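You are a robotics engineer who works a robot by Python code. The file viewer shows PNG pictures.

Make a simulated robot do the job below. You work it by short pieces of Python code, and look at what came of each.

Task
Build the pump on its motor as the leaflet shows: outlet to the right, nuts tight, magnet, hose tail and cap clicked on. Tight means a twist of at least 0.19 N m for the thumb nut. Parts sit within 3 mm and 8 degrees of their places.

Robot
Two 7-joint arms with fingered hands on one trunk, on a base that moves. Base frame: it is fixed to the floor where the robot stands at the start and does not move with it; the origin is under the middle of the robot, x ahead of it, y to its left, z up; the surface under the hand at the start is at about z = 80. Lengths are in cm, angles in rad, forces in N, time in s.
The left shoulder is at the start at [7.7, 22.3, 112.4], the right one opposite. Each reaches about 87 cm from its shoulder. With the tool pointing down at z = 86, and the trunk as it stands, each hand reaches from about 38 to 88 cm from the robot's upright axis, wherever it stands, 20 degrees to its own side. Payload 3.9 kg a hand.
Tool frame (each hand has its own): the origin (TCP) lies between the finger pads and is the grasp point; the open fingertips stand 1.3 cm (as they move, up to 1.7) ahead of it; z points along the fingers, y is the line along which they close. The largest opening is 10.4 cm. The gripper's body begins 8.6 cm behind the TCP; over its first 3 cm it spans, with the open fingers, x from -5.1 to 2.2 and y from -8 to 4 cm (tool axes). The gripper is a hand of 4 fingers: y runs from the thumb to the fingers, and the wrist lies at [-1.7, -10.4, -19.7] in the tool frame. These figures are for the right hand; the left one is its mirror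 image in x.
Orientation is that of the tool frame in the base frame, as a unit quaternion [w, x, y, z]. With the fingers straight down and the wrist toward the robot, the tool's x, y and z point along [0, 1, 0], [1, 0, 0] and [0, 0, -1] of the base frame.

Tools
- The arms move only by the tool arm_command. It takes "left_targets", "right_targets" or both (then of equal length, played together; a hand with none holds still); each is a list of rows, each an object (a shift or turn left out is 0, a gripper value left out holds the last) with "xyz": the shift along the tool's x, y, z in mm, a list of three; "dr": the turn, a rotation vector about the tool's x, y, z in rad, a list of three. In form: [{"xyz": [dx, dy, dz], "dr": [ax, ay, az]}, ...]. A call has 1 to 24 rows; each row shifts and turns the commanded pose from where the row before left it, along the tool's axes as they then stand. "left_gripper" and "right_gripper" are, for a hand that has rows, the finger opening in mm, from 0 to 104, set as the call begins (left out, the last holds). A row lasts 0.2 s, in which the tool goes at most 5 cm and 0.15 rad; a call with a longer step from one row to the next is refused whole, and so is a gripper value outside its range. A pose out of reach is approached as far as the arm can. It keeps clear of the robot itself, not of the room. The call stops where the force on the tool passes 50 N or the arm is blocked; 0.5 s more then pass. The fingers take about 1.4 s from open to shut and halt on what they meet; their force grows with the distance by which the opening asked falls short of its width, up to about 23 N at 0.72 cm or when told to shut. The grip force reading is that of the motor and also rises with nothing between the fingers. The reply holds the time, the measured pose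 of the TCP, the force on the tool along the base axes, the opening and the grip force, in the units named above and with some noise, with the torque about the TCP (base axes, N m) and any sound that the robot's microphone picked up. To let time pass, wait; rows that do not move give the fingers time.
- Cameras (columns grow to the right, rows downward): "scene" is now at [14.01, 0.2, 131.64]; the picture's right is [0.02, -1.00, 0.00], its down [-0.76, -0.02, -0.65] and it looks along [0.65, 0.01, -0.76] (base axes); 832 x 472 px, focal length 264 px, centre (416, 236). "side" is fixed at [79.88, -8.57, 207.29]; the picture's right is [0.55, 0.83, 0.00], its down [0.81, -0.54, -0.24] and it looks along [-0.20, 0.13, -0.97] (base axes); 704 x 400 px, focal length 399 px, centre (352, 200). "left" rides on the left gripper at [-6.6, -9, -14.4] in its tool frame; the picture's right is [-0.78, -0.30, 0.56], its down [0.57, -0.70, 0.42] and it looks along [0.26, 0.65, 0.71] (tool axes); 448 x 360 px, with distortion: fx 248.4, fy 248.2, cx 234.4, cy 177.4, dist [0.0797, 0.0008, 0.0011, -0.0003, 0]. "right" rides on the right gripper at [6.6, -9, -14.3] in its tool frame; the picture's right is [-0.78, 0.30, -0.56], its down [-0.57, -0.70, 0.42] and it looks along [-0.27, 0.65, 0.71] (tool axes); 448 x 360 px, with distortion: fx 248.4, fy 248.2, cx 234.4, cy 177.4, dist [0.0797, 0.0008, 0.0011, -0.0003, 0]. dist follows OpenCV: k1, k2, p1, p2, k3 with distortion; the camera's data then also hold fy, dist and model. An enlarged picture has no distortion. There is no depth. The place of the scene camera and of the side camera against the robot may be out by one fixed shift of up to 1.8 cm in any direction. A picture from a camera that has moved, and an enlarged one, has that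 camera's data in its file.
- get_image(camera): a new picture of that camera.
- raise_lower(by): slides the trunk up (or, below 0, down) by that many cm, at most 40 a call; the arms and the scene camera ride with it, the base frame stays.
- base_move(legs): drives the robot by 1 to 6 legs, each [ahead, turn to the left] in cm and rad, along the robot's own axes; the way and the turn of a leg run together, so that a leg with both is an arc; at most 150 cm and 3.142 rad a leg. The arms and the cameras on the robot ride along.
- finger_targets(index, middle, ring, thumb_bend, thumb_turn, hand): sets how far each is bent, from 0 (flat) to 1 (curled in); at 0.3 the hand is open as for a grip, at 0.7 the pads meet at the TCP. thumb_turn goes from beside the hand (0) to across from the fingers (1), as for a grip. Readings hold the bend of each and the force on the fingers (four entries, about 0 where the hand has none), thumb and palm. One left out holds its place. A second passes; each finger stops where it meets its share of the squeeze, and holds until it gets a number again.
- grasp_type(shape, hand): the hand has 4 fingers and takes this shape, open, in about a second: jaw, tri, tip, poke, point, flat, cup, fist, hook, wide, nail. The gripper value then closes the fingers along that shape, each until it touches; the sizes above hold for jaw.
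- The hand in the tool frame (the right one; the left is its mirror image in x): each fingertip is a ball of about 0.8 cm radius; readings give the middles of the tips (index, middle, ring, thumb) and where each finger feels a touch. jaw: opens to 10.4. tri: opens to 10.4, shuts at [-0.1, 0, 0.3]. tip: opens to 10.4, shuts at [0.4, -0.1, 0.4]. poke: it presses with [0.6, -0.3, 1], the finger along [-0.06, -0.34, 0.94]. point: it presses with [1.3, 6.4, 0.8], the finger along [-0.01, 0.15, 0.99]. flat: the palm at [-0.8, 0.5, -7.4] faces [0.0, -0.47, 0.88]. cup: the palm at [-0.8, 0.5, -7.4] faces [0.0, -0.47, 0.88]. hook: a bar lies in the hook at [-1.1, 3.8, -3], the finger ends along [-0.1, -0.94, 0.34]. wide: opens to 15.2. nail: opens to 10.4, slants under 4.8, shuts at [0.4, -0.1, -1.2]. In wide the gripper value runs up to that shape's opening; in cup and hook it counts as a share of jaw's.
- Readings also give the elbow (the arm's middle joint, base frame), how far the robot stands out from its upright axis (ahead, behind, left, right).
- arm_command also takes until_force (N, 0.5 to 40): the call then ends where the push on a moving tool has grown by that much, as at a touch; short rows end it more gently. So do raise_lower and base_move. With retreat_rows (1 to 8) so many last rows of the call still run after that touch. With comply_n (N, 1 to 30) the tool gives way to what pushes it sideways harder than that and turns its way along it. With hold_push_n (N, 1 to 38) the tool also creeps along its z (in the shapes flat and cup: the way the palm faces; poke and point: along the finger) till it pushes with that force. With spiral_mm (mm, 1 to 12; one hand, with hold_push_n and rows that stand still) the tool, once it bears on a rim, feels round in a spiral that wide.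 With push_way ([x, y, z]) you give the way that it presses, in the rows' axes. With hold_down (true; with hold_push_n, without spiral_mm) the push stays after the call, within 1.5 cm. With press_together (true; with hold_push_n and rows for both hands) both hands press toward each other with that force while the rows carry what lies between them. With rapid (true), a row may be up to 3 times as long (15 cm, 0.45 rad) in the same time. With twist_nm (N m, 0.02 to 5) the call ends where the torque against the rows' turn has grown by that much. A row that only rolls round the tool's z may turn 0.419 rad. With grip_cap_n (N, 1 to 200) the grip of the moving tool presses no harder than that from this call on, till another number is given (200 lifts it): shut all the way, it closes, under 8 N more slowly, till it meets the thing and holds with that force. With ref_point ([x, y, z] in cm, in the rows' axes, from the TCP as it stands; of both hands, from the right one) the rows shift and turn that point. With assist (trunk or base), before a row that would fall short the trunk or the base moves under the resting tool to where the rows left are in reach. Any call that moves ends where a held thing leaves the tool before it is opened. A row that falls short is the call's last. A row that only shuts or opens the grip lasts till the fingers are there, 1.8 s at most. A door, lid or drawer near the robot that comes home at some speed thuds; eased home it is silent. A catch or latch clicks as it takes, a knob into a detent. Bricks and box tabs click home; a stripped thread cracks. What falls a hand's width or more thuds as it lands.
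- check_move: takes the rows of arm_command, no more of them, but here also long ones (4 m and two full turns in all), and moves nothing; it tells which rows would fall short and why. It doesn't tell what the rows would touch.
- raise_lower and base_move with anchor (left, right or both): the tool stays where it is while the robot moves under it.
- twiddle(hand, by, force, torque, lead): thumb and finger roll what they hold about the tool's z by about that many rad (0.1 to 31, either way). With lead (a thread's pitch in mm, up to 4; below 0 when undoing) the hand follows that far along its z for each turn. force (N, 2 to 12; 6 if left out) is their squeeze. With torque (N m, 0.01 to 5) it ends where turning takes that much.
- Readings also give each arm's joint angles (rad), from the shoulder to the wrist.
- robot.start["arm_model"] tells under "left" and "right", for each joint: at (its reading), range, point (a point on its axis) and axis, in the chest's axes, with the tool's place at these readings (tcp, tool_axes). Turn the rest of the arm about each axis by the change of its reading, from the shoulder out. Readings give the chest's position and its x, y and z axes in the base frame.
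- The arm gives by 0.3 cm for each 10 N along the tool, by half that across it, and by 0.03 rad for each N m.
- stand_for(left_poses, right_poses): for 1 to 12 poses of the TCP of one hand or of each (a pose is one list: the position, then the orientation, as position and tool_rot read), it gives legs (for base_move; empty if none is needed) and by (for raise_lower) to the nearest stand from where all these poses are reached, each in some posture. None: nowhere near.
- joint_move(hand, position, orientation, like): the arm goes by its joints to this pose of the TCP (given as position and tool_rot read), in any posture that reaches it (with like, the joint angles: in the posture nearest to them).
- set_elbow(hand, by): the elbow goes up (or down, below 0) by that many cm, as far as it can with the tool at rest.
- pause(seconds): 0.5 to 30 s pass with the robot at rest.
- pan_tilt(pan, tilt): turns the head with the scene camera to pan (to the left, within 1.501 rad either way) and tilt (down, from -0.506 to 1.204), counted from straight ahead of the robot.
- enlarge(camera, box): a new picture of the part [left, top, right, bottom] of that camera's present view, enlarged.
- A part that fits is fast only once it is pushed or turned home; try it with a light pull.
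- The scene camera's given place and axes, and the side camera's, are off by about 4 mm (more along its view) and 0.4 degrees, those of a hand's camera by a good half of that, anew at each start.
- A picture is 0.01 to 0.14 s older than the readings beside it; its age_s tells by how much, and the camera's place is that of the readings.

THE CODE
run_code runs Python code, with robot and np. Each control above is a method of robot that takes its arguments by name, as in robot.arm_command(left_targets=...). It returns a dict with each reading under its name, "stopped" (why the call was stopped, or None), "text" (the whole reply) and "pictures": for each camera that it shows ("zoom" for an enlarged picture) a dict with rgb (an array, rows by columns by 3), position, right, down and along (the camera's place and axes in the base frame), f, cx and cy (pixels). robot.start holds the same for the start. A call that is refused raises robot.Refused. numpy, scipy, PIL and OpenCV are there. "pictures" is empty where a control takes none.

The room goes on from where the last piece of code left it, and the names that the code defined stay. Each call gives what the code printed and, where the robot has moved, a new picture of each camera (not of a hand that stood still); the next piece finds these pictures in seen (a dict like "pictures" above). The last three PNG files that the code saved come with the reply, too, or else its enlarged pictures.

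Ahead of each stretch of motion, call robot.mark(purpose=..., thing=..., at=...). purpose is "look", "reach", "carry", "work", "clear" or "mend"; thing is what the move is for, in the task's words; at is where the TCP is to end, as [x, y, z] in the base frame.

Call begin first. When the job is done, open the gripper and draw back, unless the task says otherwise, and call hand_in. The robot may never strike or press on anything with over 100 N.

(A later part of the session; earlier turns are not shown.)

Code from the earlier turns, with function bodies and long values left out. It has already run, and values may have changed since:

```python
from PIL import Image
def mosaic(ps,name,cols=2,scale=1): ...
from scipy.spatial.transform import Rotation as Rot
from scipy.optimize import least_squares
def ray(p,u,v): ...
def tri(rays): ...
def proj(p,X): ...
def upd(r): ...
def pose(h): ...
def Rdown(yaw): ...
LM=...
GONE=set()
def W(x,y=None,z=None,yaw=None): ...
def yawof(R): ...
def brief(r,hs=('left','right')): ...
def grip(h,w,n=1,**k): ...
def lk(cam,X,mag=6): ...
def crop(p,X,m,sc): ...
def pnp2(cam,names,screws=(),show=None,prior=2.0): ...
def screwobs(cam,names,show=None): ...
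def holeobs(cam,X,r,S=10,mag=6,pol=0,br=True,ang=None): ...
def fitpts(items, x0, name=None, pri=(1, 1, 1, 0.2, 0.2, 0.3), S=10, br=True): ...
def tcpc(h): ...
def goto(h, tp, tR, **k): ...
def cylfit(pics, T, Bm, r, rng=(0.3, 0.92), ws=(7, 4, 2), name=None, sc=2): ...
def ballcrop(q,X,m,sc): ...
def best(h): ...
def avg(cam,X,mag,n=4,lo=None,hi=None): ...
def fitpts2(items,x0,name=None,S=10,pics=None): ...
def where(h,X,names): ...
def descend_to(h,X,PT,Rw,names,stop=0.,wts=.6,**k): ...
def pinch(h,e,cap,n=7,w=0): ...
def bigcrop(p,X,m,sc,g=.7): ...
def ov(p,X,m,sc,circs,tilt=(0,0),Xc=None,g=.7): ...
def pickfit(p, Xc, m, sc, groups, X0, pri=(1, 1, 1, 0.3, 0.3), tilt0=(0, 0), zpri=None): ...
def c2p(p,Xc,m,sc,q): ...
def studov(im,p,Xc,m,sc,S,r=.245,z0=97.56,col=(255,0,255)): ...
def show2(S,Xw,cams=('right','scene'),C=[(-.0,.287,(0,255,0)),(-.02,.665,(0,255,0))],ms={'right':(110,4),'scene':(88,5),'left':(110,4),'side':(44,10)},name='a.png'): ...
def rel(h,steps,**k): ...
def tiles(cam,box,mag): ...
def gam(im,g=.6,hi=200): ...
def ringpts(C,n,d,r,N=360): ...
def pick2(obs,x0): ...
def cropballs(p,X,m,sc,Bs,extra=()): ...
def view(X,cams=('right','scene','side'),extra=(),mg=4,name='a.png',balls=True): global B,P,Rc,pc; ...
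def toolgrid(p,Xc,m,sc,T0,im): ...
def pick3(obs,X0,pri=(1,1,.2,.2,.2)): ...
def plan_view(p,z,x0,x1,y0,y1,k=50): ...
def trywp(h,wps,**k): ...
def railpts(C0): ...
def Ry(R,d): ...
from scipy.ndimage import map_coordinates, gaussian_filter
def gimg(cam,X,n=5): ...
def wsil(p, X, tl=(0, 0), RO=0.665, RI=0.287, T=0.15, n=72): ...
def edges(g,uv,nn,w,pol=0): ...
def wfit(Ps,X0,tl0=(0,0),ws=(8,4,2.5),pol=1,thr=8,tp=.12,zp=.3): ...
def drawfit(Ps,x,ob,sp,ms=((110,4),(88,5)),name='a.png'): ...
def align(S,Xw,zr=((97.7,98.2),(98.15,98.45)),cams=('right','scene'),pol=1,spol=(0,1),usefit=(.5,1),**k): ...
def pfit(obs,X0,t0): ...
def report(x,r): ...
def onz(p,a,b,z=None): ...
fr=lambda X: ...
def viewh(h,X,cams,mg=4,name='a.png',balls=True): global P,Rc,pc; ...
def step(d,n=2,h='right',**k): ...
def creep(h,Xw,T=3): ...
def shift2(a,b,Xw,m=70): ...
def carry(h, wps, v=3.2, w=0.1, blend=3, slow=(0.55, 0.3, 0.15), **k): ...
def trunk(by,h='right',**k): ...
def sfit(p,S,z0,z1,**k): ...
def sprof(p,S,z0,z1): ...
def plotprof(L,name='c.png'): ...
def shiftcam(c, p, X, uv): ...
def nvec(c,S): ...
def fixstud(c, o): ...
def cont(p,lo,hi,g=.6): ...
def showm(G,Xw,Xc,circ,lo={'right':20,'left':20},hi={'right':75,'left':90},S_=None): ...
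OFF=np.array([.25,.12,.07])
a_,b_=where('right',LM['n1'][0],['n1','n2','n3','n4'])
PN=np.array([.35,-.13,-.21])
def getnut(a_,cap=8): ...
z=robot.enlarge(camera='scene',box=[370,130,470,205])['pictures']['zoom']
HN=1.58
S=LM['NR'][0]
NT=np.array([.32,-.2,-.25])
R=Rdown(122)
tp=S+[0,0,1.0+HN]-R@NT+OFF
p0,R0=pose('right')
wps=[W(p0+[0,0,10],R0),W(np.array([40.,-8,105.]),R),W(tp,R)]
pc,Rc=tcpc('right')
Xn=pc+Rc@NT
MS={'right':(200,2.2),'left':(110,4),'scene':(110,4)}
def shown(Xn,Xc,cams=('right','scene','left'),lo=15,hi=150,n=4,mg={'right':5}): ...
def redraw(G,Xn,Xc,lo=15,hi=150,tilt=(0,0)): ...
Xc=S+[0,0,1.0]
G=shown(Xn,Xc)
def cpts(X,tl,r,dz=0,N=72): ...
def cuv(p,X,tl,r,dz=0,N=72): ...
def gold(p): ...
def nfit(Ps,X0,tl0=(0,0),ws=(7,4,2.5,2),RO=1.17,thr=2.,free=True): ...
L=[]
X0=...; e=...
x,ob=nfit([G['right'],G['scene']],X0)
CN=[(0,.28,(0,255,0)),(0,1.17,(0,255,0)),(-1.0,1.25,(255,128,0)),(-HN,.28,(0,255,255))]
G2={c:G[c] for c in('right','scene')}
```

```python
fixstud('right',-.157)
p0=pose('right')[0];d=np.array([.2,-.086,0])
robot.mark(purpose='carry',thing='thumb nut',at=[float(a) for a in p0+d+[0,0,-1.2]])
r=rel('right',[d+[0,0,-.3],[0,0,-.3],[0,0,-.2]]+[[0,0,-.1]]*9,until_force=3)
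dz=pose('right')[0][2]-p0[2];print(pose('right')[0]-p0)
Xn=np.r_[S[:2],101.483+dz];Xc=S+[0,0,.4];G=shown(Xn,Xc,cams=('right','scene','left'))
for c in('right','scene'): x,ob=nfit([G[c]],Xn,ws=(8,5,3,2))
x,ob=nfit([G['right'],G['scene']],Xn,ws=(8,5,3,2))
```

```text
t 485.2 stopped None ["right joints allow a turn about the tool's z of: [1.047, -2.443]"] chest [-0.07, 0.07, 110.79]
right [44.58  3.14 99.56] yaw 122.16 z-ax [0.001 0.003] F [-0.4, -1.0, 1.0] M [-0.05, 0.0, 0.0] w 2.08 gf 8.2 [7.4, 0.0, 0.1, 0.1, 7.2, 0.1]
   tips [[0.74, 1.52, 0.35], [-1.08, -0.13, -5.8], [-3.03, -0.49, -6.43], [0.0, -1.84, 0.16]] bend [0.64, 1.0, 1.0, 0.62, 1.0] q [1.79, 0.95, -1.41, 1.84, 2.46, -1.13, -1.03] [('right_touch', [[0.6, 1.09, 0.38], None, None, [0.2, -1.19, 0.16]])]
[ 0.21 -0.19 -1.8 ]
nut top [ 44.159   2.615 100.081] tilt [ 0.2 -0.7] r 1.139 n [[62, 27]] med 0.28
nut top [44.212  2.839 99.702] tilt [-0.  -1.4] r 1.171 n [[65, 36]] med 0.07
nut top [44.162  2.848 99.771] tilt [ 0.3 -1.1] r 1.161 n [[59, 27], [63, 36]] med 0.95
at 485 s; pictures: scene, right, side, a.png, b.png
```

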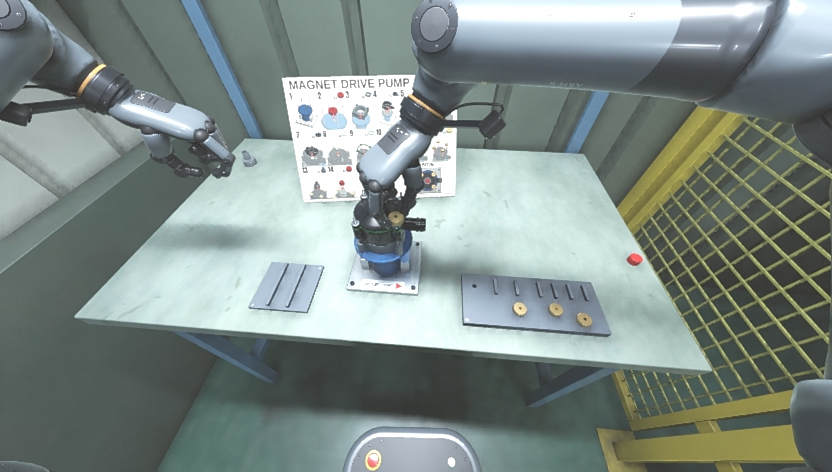

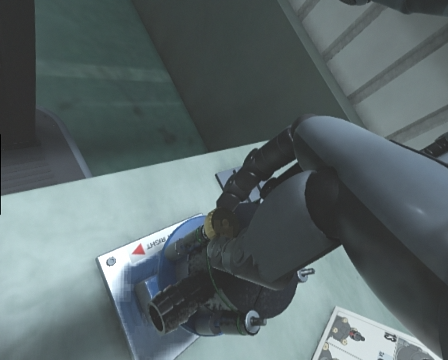

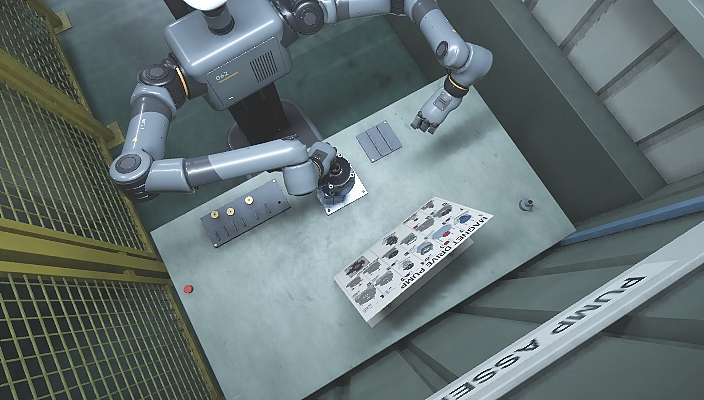

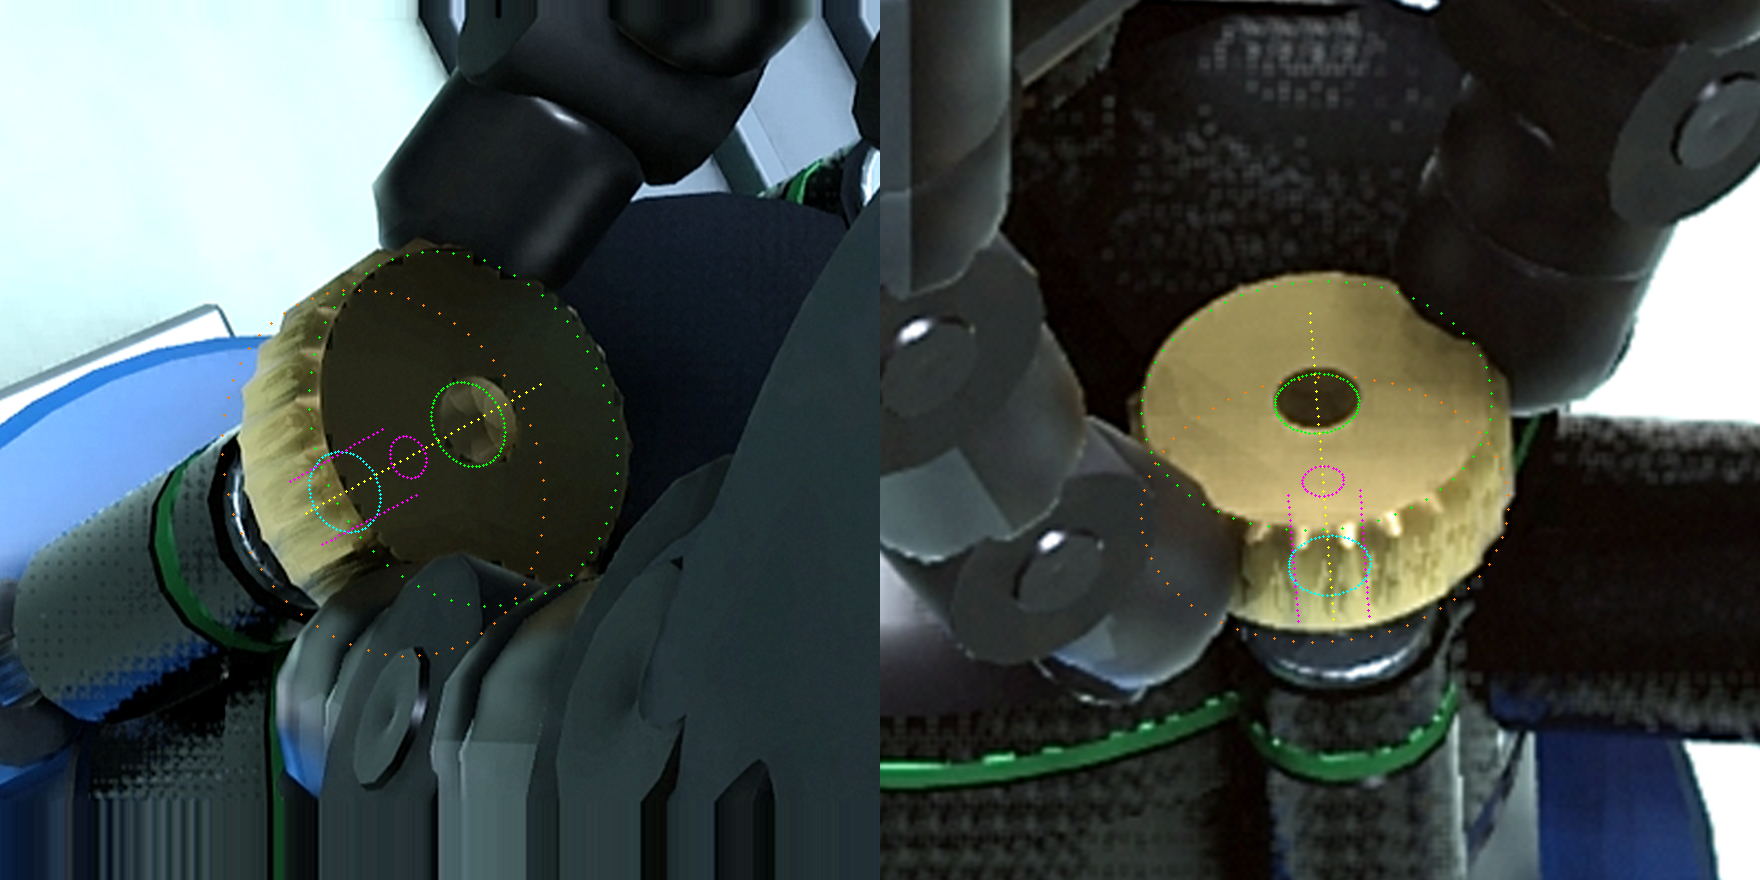

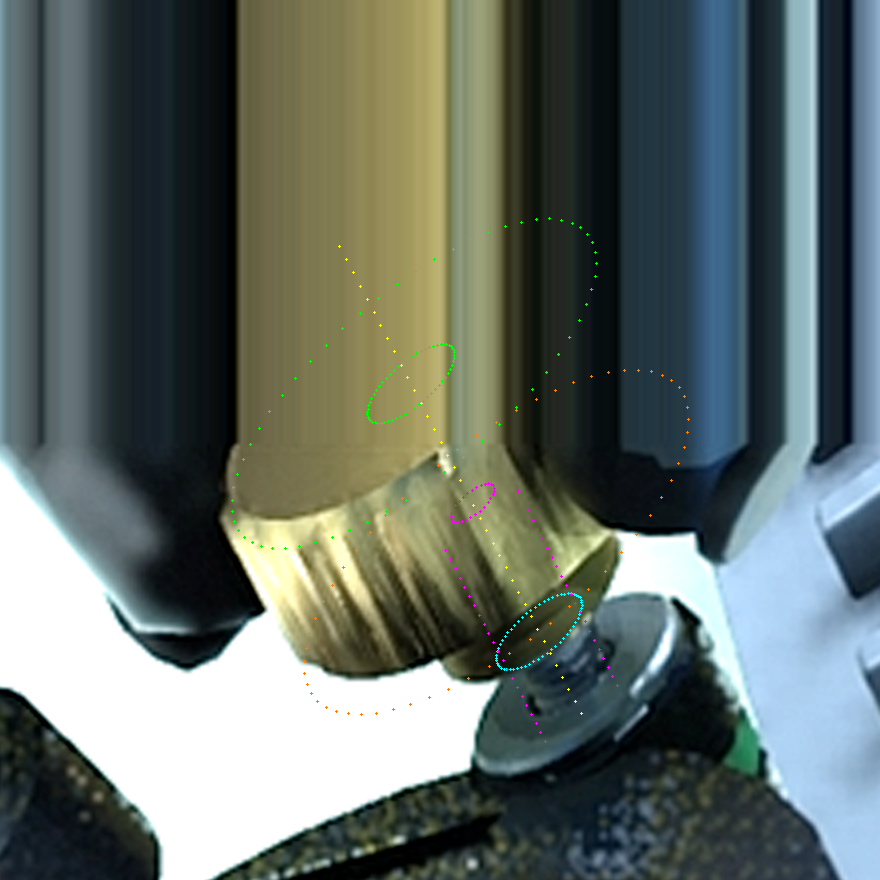

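```python
p0=pose('right')[0]
robot.mark(purpose='carry',thing='thumb nut',at=[float(a) for a in p0+[0,0,-.3]])
r=rel('right',[[0,0,-.08]]*8,until_force=2.5)
print(pose('right')[0]-p0)
def nutz(cams=('scene',),z0=99.6,draw_=('right','scene','left')):
    global G,Xc
    Xc=S+[0,0,.3];G=shown(np.r_[S[:2],z0],Xc,cams=draw_);zs=[]
    for c in cams:
        x,ob=nfit([G[c]],np.r_[S[:2],z0],ws=(12,8,5,3,2));o,d=G[c]['position'],x[:3]-G[c]['position'];t=(S[:2]-o[:2])@d[:2]/(d[:2]@d[:2]);Y=o+t*d
        print(c,'top z on the stud axis %.3f'%Y[2],'side',(Y-S)[:2].round(3));zs.append(Y[2])
    redraw(G,np.r_[S[:2],zs[0]],Xc,tilt=x[3:5]);return zs[0]
zt=nutz(z0=99.75+pose('right')[0][2]-p0[2])
```

```text
t 486.7 stopped stopped in row 5 (right hand): the force on the tool changed by as much as was asked; the commanded pose now lies on the row's line, as far along as the tool got ["right joints allow a turn about the tool's z of: [1.047, -2.443]", "stopped in row 5 (right hand): the force on the tool changed by as much as was asked; the commanded pose now lies on the row's line, as far along as the tool got"] chest [-0.07, 0.06, 110.79]
right [44.6   3.28 99.51] yaw 122.16 z-ax [0.001 0.004] F [0.6, -0.2, 1.1] M [-0.04, -0.01, -0.02] w 2.09 gf 8.0 [7.2, 0.1, 0.0, 0.1, 7.6, 0.0]
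   tips [[0.74, 1.52, 0.35], [-1.08, -0.13, -5.8], [-3.03, -0.49, -6.43], [0.03, -1.95, 0.16]] bend [0.64, 1.0, 1.0, 0.62, 1.0] q [1.79, 0.95, -1.41, 1.84, 2.46, -1.13, -1.02] [('right_touch', [[0.6, 1.07, 0.38], None, None, [0.19, -1.3, 0.2]])]
[ 0.02  0.14 -0.05]
nut top [44.129  2.837 99.641] tilt [ 0.2 -0.4] r 1.169 n [[71, 36]] med 0.17
scene top z on the stud axis 99.605 side [-0.002  0.014]
at 487 s; pictures: scene, side, a.png, b.png
```

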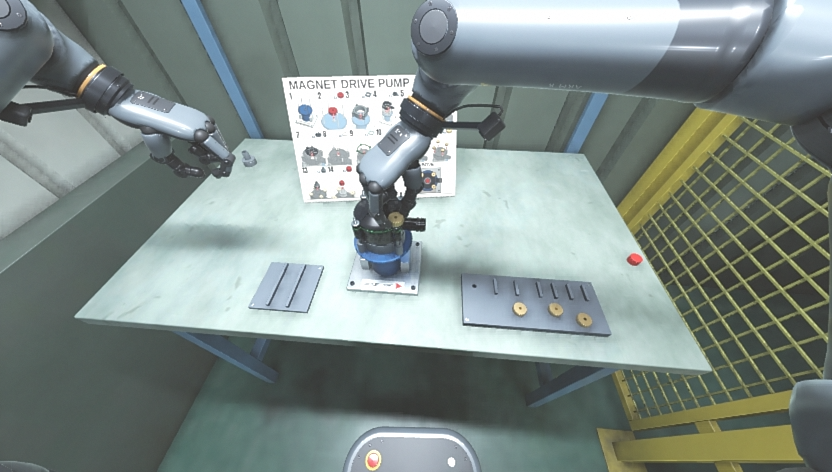

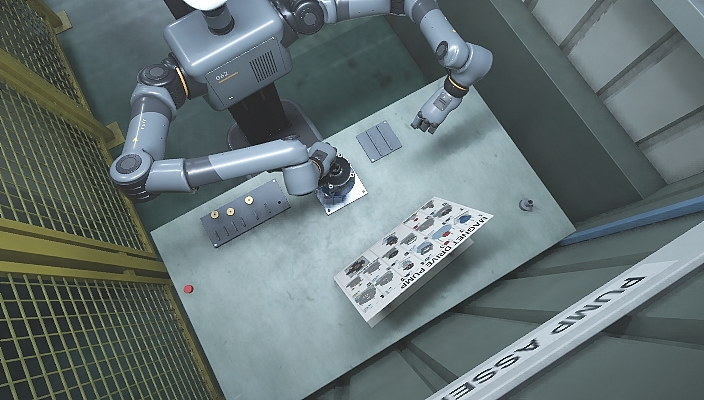

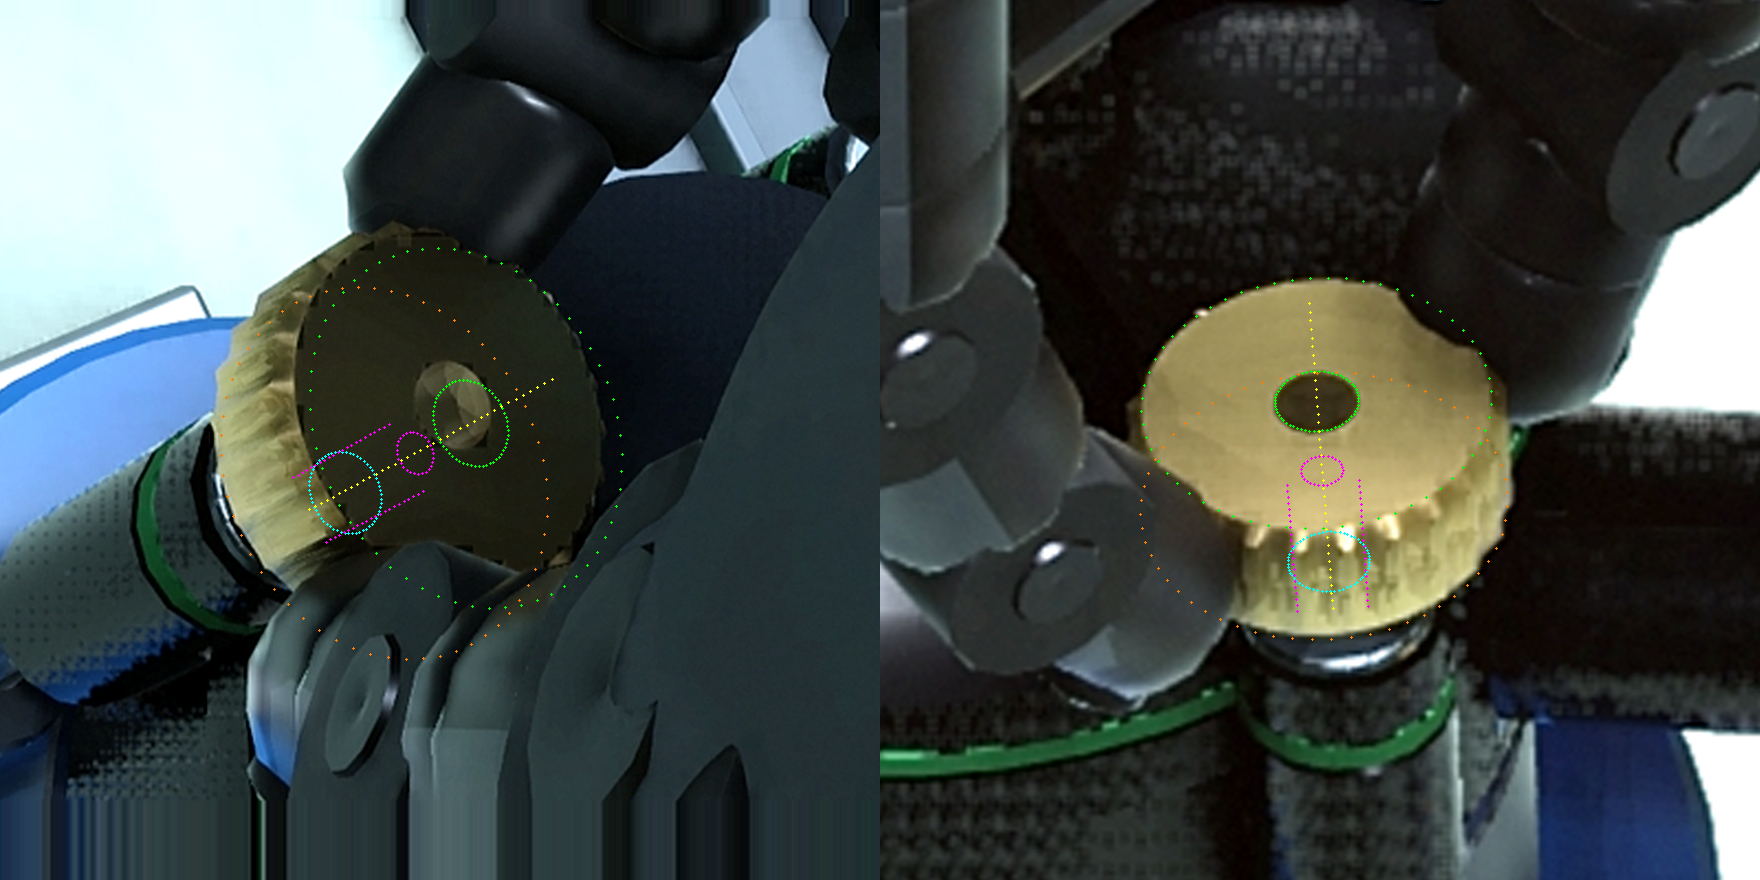

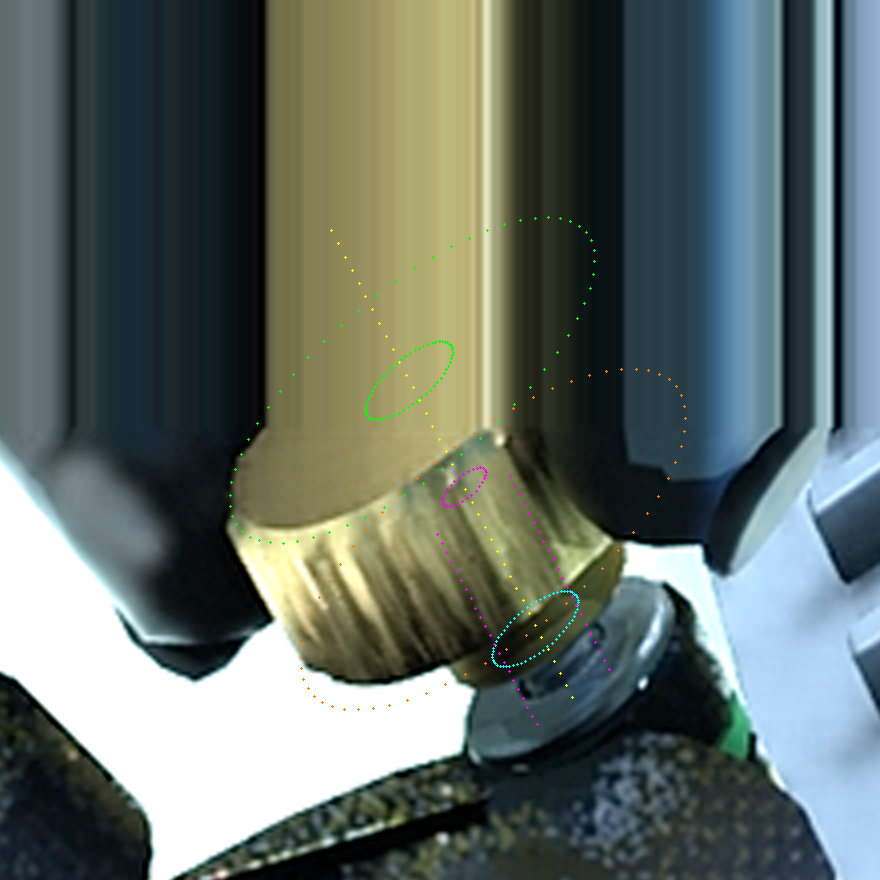

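```python
p0=pose('right')[0]
robot.mark(purpose='work',thing='thumb nut',at=[float(a) for a in p0+[0,0,-.3]])
r=upd(robot.twiddle(hand='right',by=6.3,force=6,torque=.25,lead=.8));brief(r,['right']);print(r['text'])
zt=nutz(z0=99.5)
```

```text
t 525.5 stopped None ['fingers rolled: 6.301', 'strokes: 5'] chest [-0.05, 0.04, 110.85]
right [44.13  2.97 99.54] yaw 120.85 z-ax [-0.009  0.004] F [0.7, 0.7, -0.8] M [0.0, 0.01, -0.02] w 2.65 gf 0.0 [0.0, 0.0, 0.1, 0.0, 0.1, 0.0]
   tips [[0.85, 2.16, 0.48], [-1.12, -0.48, -4.56], [-3.02, -0.72, -5.53], [0.06, -2.32, 0.34]] bend [0.59, 0.93, 0.95, 0.59, 1.0] q [1.47, 0.91, -1.06, 1.9, 2.2, -1.28, -0.83] [('right_mean force', [-0.55, -0.52, 0.16])]
clock: 525.5
left_position: [51.26, 34.99, 101.66]
left_tool_rot: [0.0, 0.992, 0.126, 0.003]
left_wrist_force: [-0.3, -0.5, -0.1]
left_mean force: [-0.21, -0.15, -0.02]
left_moment: [0.0, -0.02, -0.03]
left_grip_width: 1.57
left_finger_force: 0.2
left_shape: nail
left_bend: [0.73, 0.93, 0.95, 0.5, 1.0]
left_finger forces: [0.0, 0.0, 0.0, 0.0, 0.1, 0.0]
left_fingertips: [[-0.9, 1.45, -1.16], [1.03, -0.29, -4.61], [3.02, -0.73, -5.38], [0.02, -1.7, -1.3]]
left_joint angles: [0.527, 1.395, -0.061, 1.754, 2.033, -1.597, -0.813]
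left_elbow: [17.35, 49.98, 108.95]
right_position: [44.13, 2.97, 99.54]
right_tool_rot: [-0.004, -0.266, 0.964, 0.003]
right_wrist_force: [0.7, 0.7, -0.8]
right_mean force: [-0.55, -0.52, 0.16]
right_moment: [0.0, 0.01, -0.02]
right_grip_width: 2.65
right_finger_force: 0.0
right_shape: tip
right_bend: [0.59, 0.93, 0.95, 0.59, 1.0]
right_finger forces: [0.0, 0.0, 0.1, 0.0, 0.1, 0.0]
right_fingertips: [[0.85, 2.16, 0.48], [-1.12, -0.48, -4.56], [-3.02, -0.72, -5.53], [0.06, -2.32, 0.34]]
right_joint angles: [1.471, 0.909, -1.065, 1.897, 2.203, -1.279, -0.833]
right_elbow: [34.14, -35.84, 115.99]
trunk travel left (down, up): [-56.0, 38.0]
robot x, y, heading: [-0.05, 0.07, -0.001]
stands out: [56.7, 23.5, 56.6, 42.3]
chest position: [-0.05, 0.04, 110.85]
chest axes: [[1.0, -0.0012, -0.0002], [0.0012, 1.0, -0.0001], [0.0002, 0.0001, 1.0]]
head pan, tilt: [0.021, 0.864]
fingers rolled: 6.301
strokes: 5
nut top [44.133  2.839 99.569] tilt [-0.  -0.2] r 1.171 n [[86, 36]] med 0.05
scene top z on the stud axis 99.537 side [-0.002  0.015]
at 526 s; pictures: scene, right, side, a.png, b.png
```

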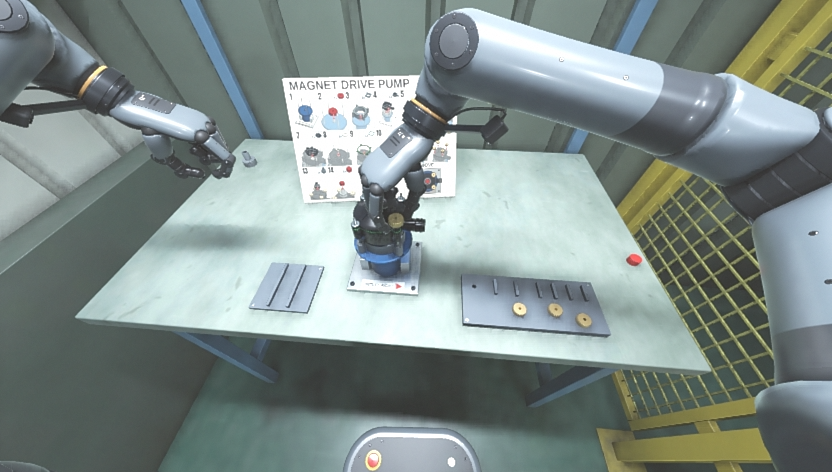

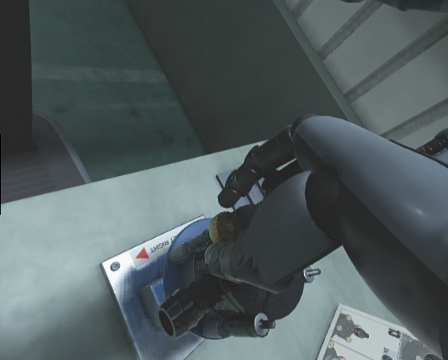

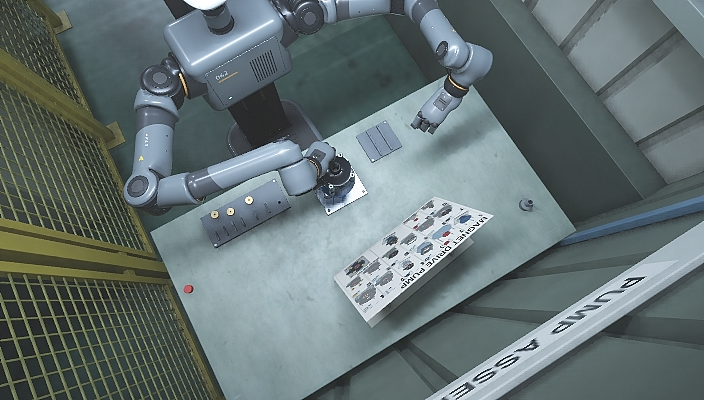

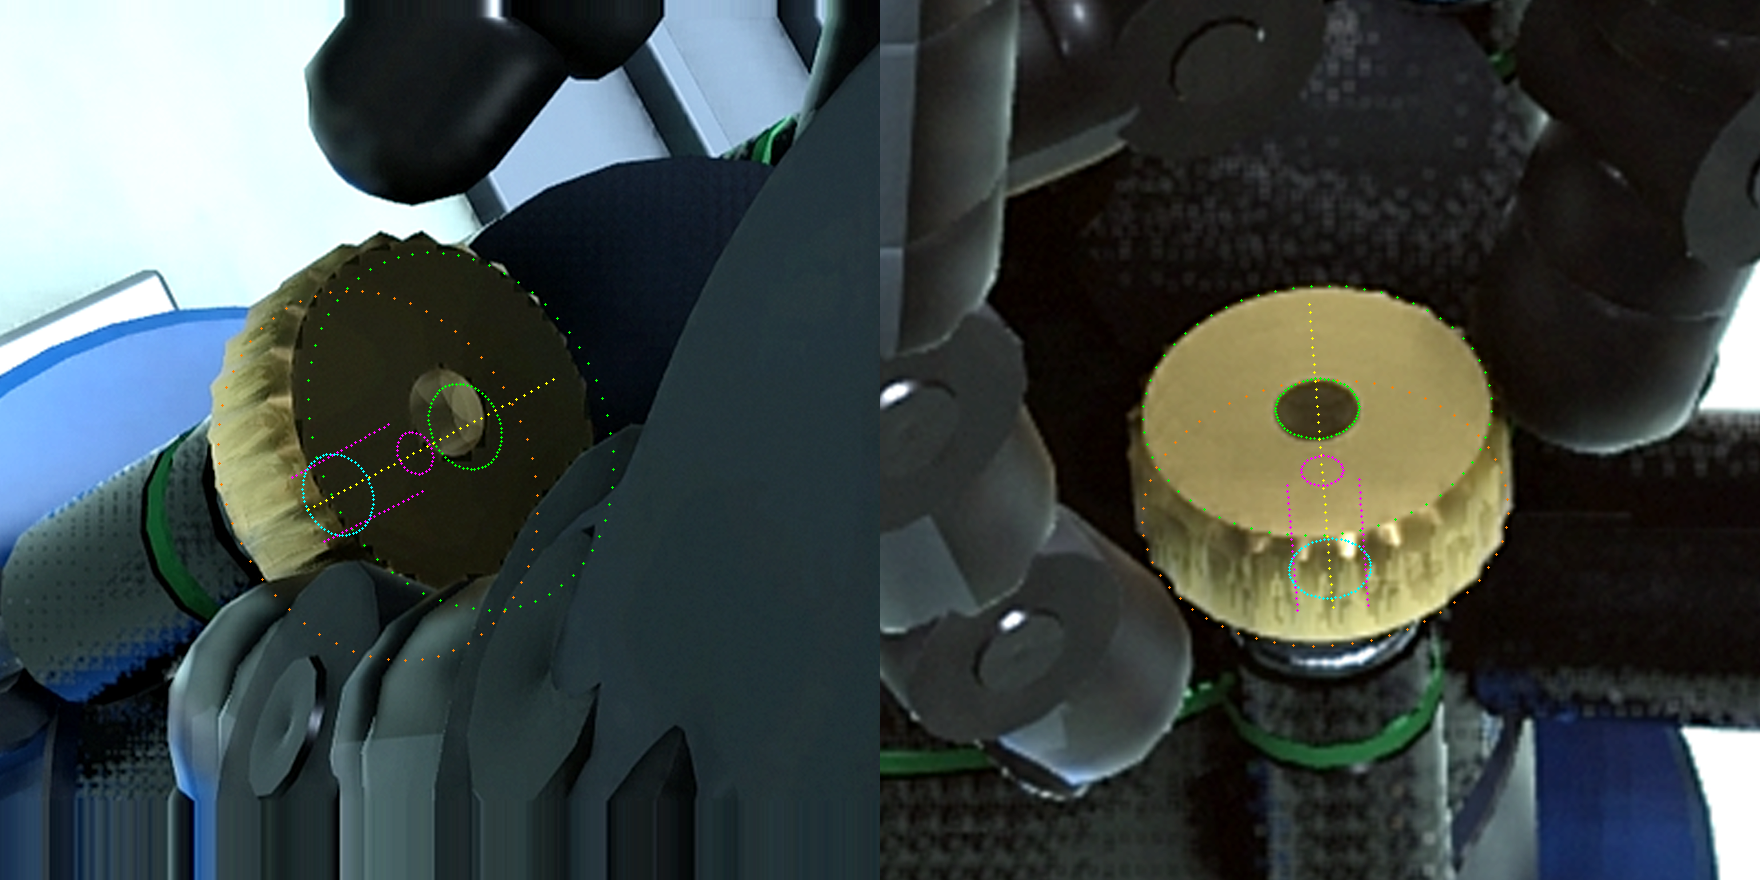

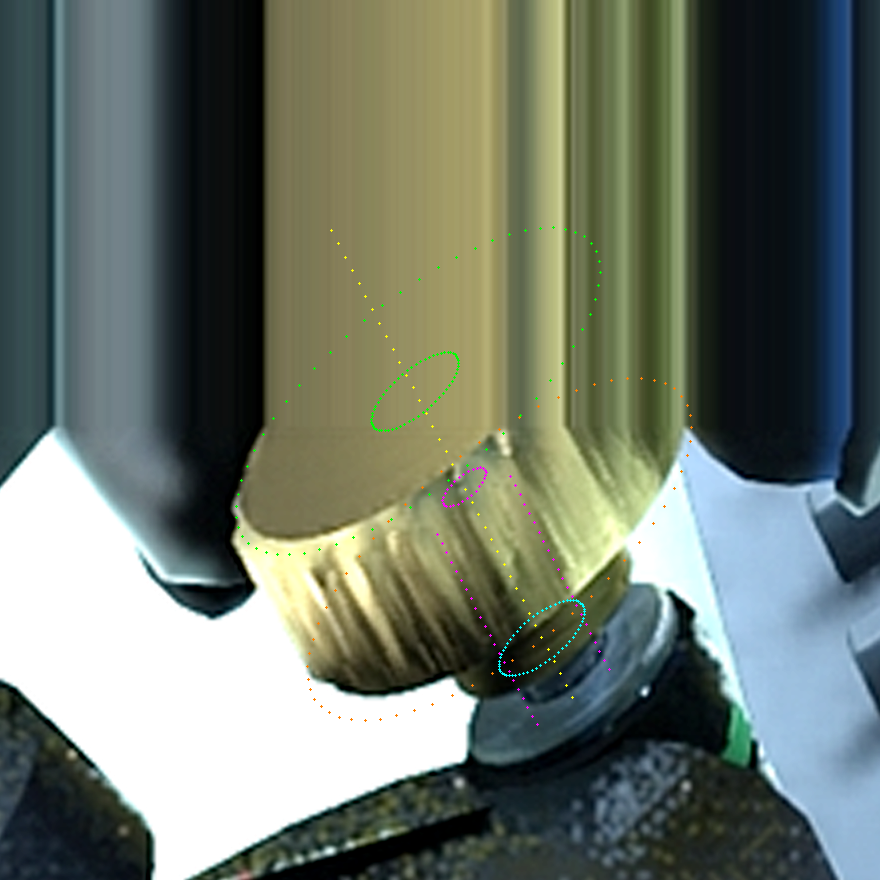

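```python
x,ob=nfit([G['right']],np.r_[S[:2],zt]+[-.1,0.1,0],ws=(12,8,5,3,2))
o,d=G['right']['position'],x[:3]-G['right']['position'];Y=o+d*(zt-o[2])/d[2]
pc,Rc=tcpc('right');a_=Rc.T@(Y-pc);print('nut in cam tool frame',a_,'reading frame',a_+[.07,.1,.14])
p0,R0=pose('right');Nr=p0+R0@(a_+[.07,.1,.14]);print('Nr',Nr,Nr-S)
for yw in(176,86):
    t=robot.check_move(right_targets=[{'xyz':[0,0,0],'dr':[0,0,float(np.radians(yawof(R0)-yw))]}])['text'];print(yw,t)
p=avg('scene',S+[1,0,2],3,3,lo=0,hi=170);Image.fromarray(p['rgb']).resize((1664,944),Image.LANCZOS).save('a.png')
p=avg('side',S+[1,0,2],6,4,lo=0,hi=170);Image.fromarray(p['rgb']).resize((1408,800),Image.LANCZOS).save('b.png')
```

```text
nut top [44.008  2.627 99.703] tilt [0.4 0.6] r 1.138 n [[61, 32]] med 0.4
nut in cam tool frame [-0.07  -0.301 -0.243] reading frame [-0.    -0.201 -0.103]
Nr [44.234  2.797 99.641] [ 0.068 -0.03   0.707]
176 every row is in reach
right fingertips at the last pose, as now bent (base frame): [[41.9, 2.2, 99.0], [44.7, 4.0, 104.1], [45.1, 5.9, 104.9], [46.5, 2.8, 99.2]]
86 every row is in reach
right fingertips at the last pose, as now bent (base frame): [[43.4, 5.2, 99.0], [45.3, 2.5, 104.1], [47.2, 2.0, 104.9], [44.0, 0.7, 99.2]]
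at 526 s; pictures: scene, side, a.png, b.png
```

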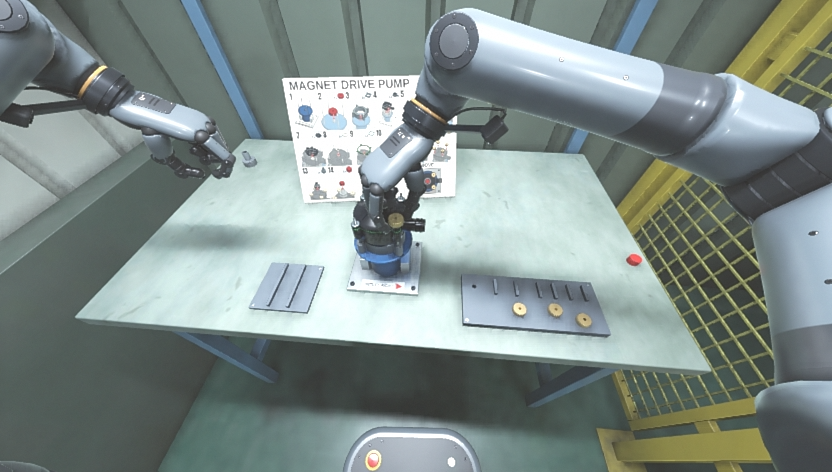

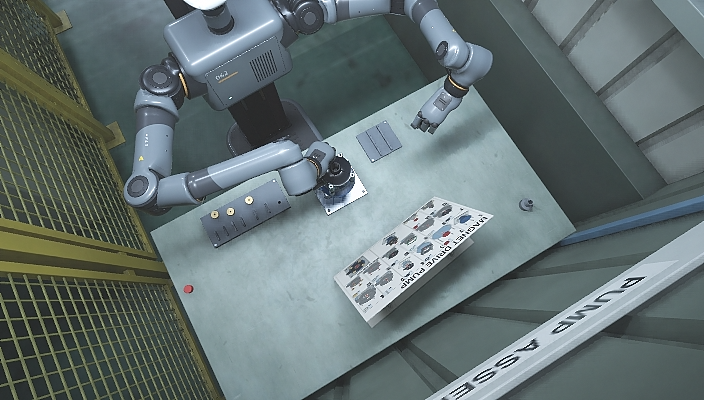

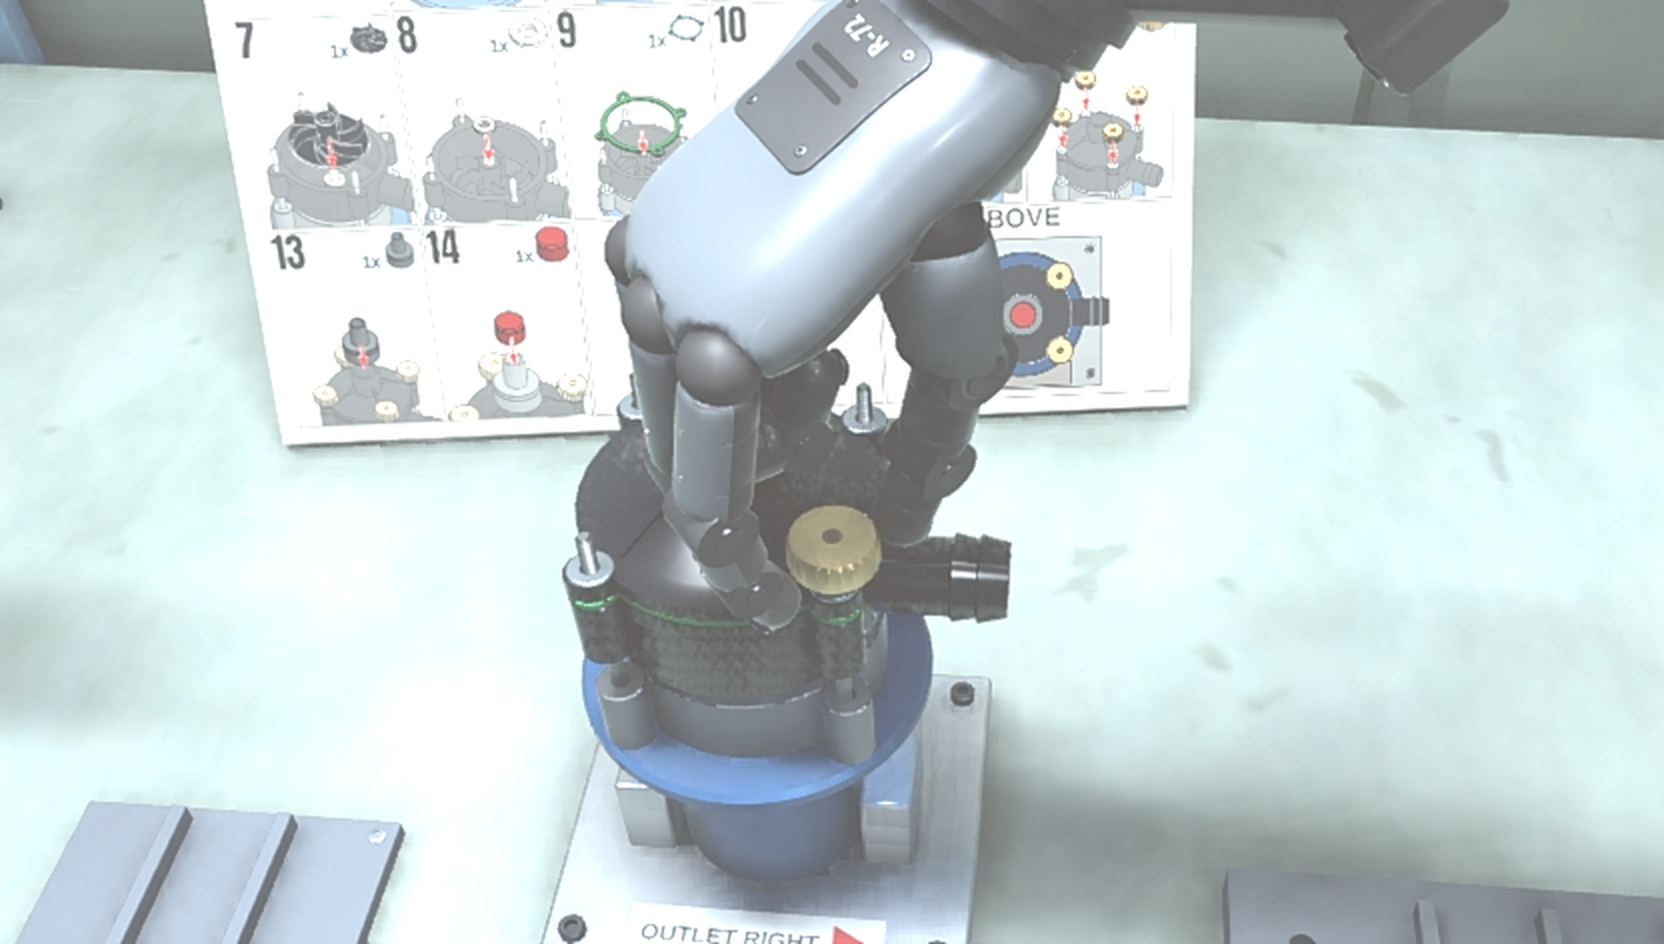

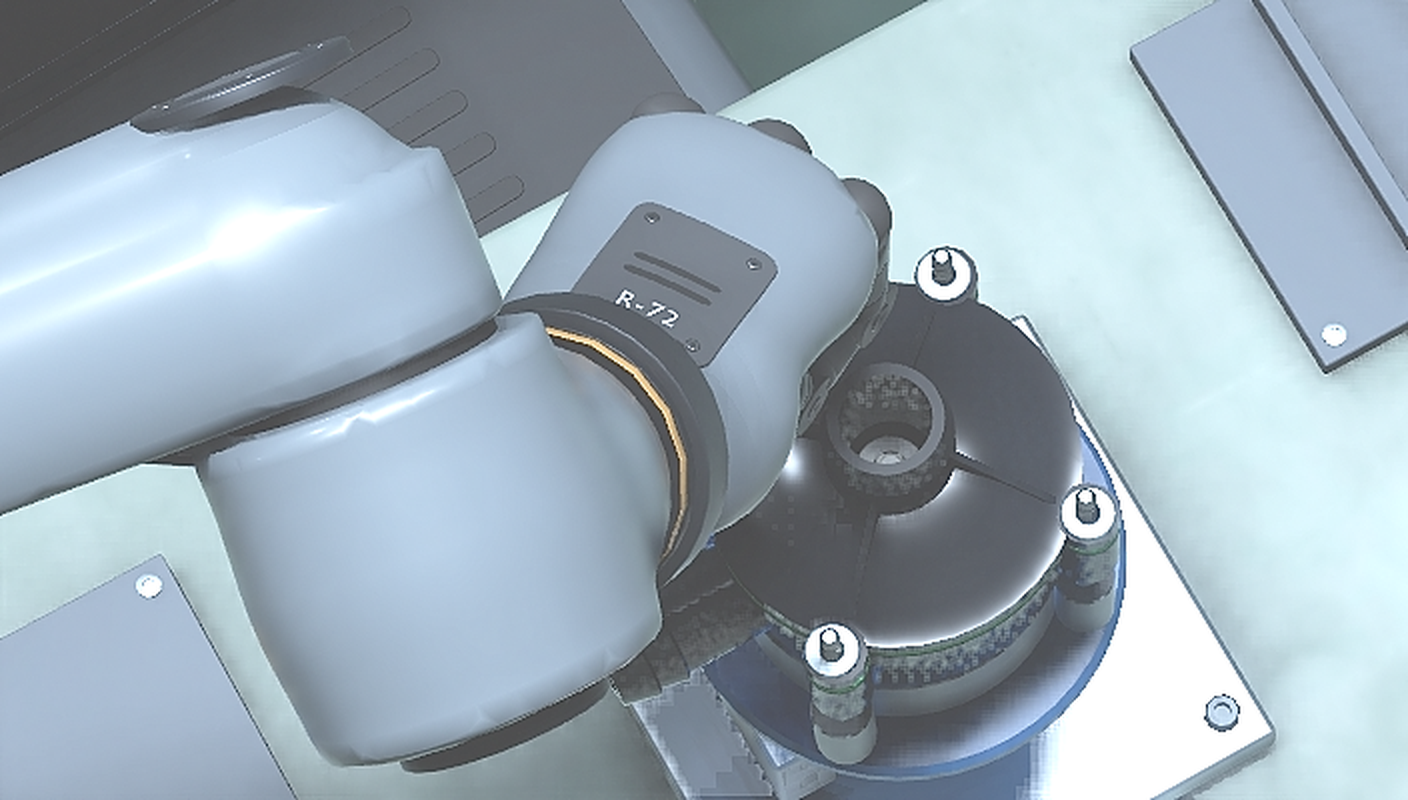

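```python
p0=pose('right')[0]
robot.mark(purpose='work',thing='thumb nut',at=[float(a) for a in p0+[0,0,-.27]])
r=upd(robot.twiddle(hand='right',by=28,force=6,torque=.25,lead=.8));brief(r,['right'])
zt=nutz(z0=99.3)
```

```text
t 585.6 stopped None ['fingers rolled: 6.964', 'strokes: 10'] chest [0.01, 0.04, 110.71]
right [44.34  3.01 99.49] yaw -99.06 z-ax [-0.001 -0.006] F [0.0, 0.1, -0.1] M [0.01, 0.0, 0.0] w 2.48 gf 0.1 [0.0, 0.1, 0.0, 0.0, 0.0, 0.0]
   tips [[0.86, 2.02, 0.44], [-1.12, -0.48, -4.56], [-3.02, -0.72, -5.53], [0.06, -2.32, 0.34]] bend [0.6, 0.93, 0.95, 0.6, 1.0] q [2.45, 0.33, -1.95, 1.64, 2.47, -1.66, 3.01] [('right_mean force', [0.56, -0.19, 0.02])]
nut top [44.185  2.656 99.343] tilt [-4.8 10.1] r 1.298 n [[36, 0]] med 0.57
scene top z on the stud axis 99.342 side [ 0.02  -0.171]
at 586 s; pictures: scene, right, side, a.png, b.png
```

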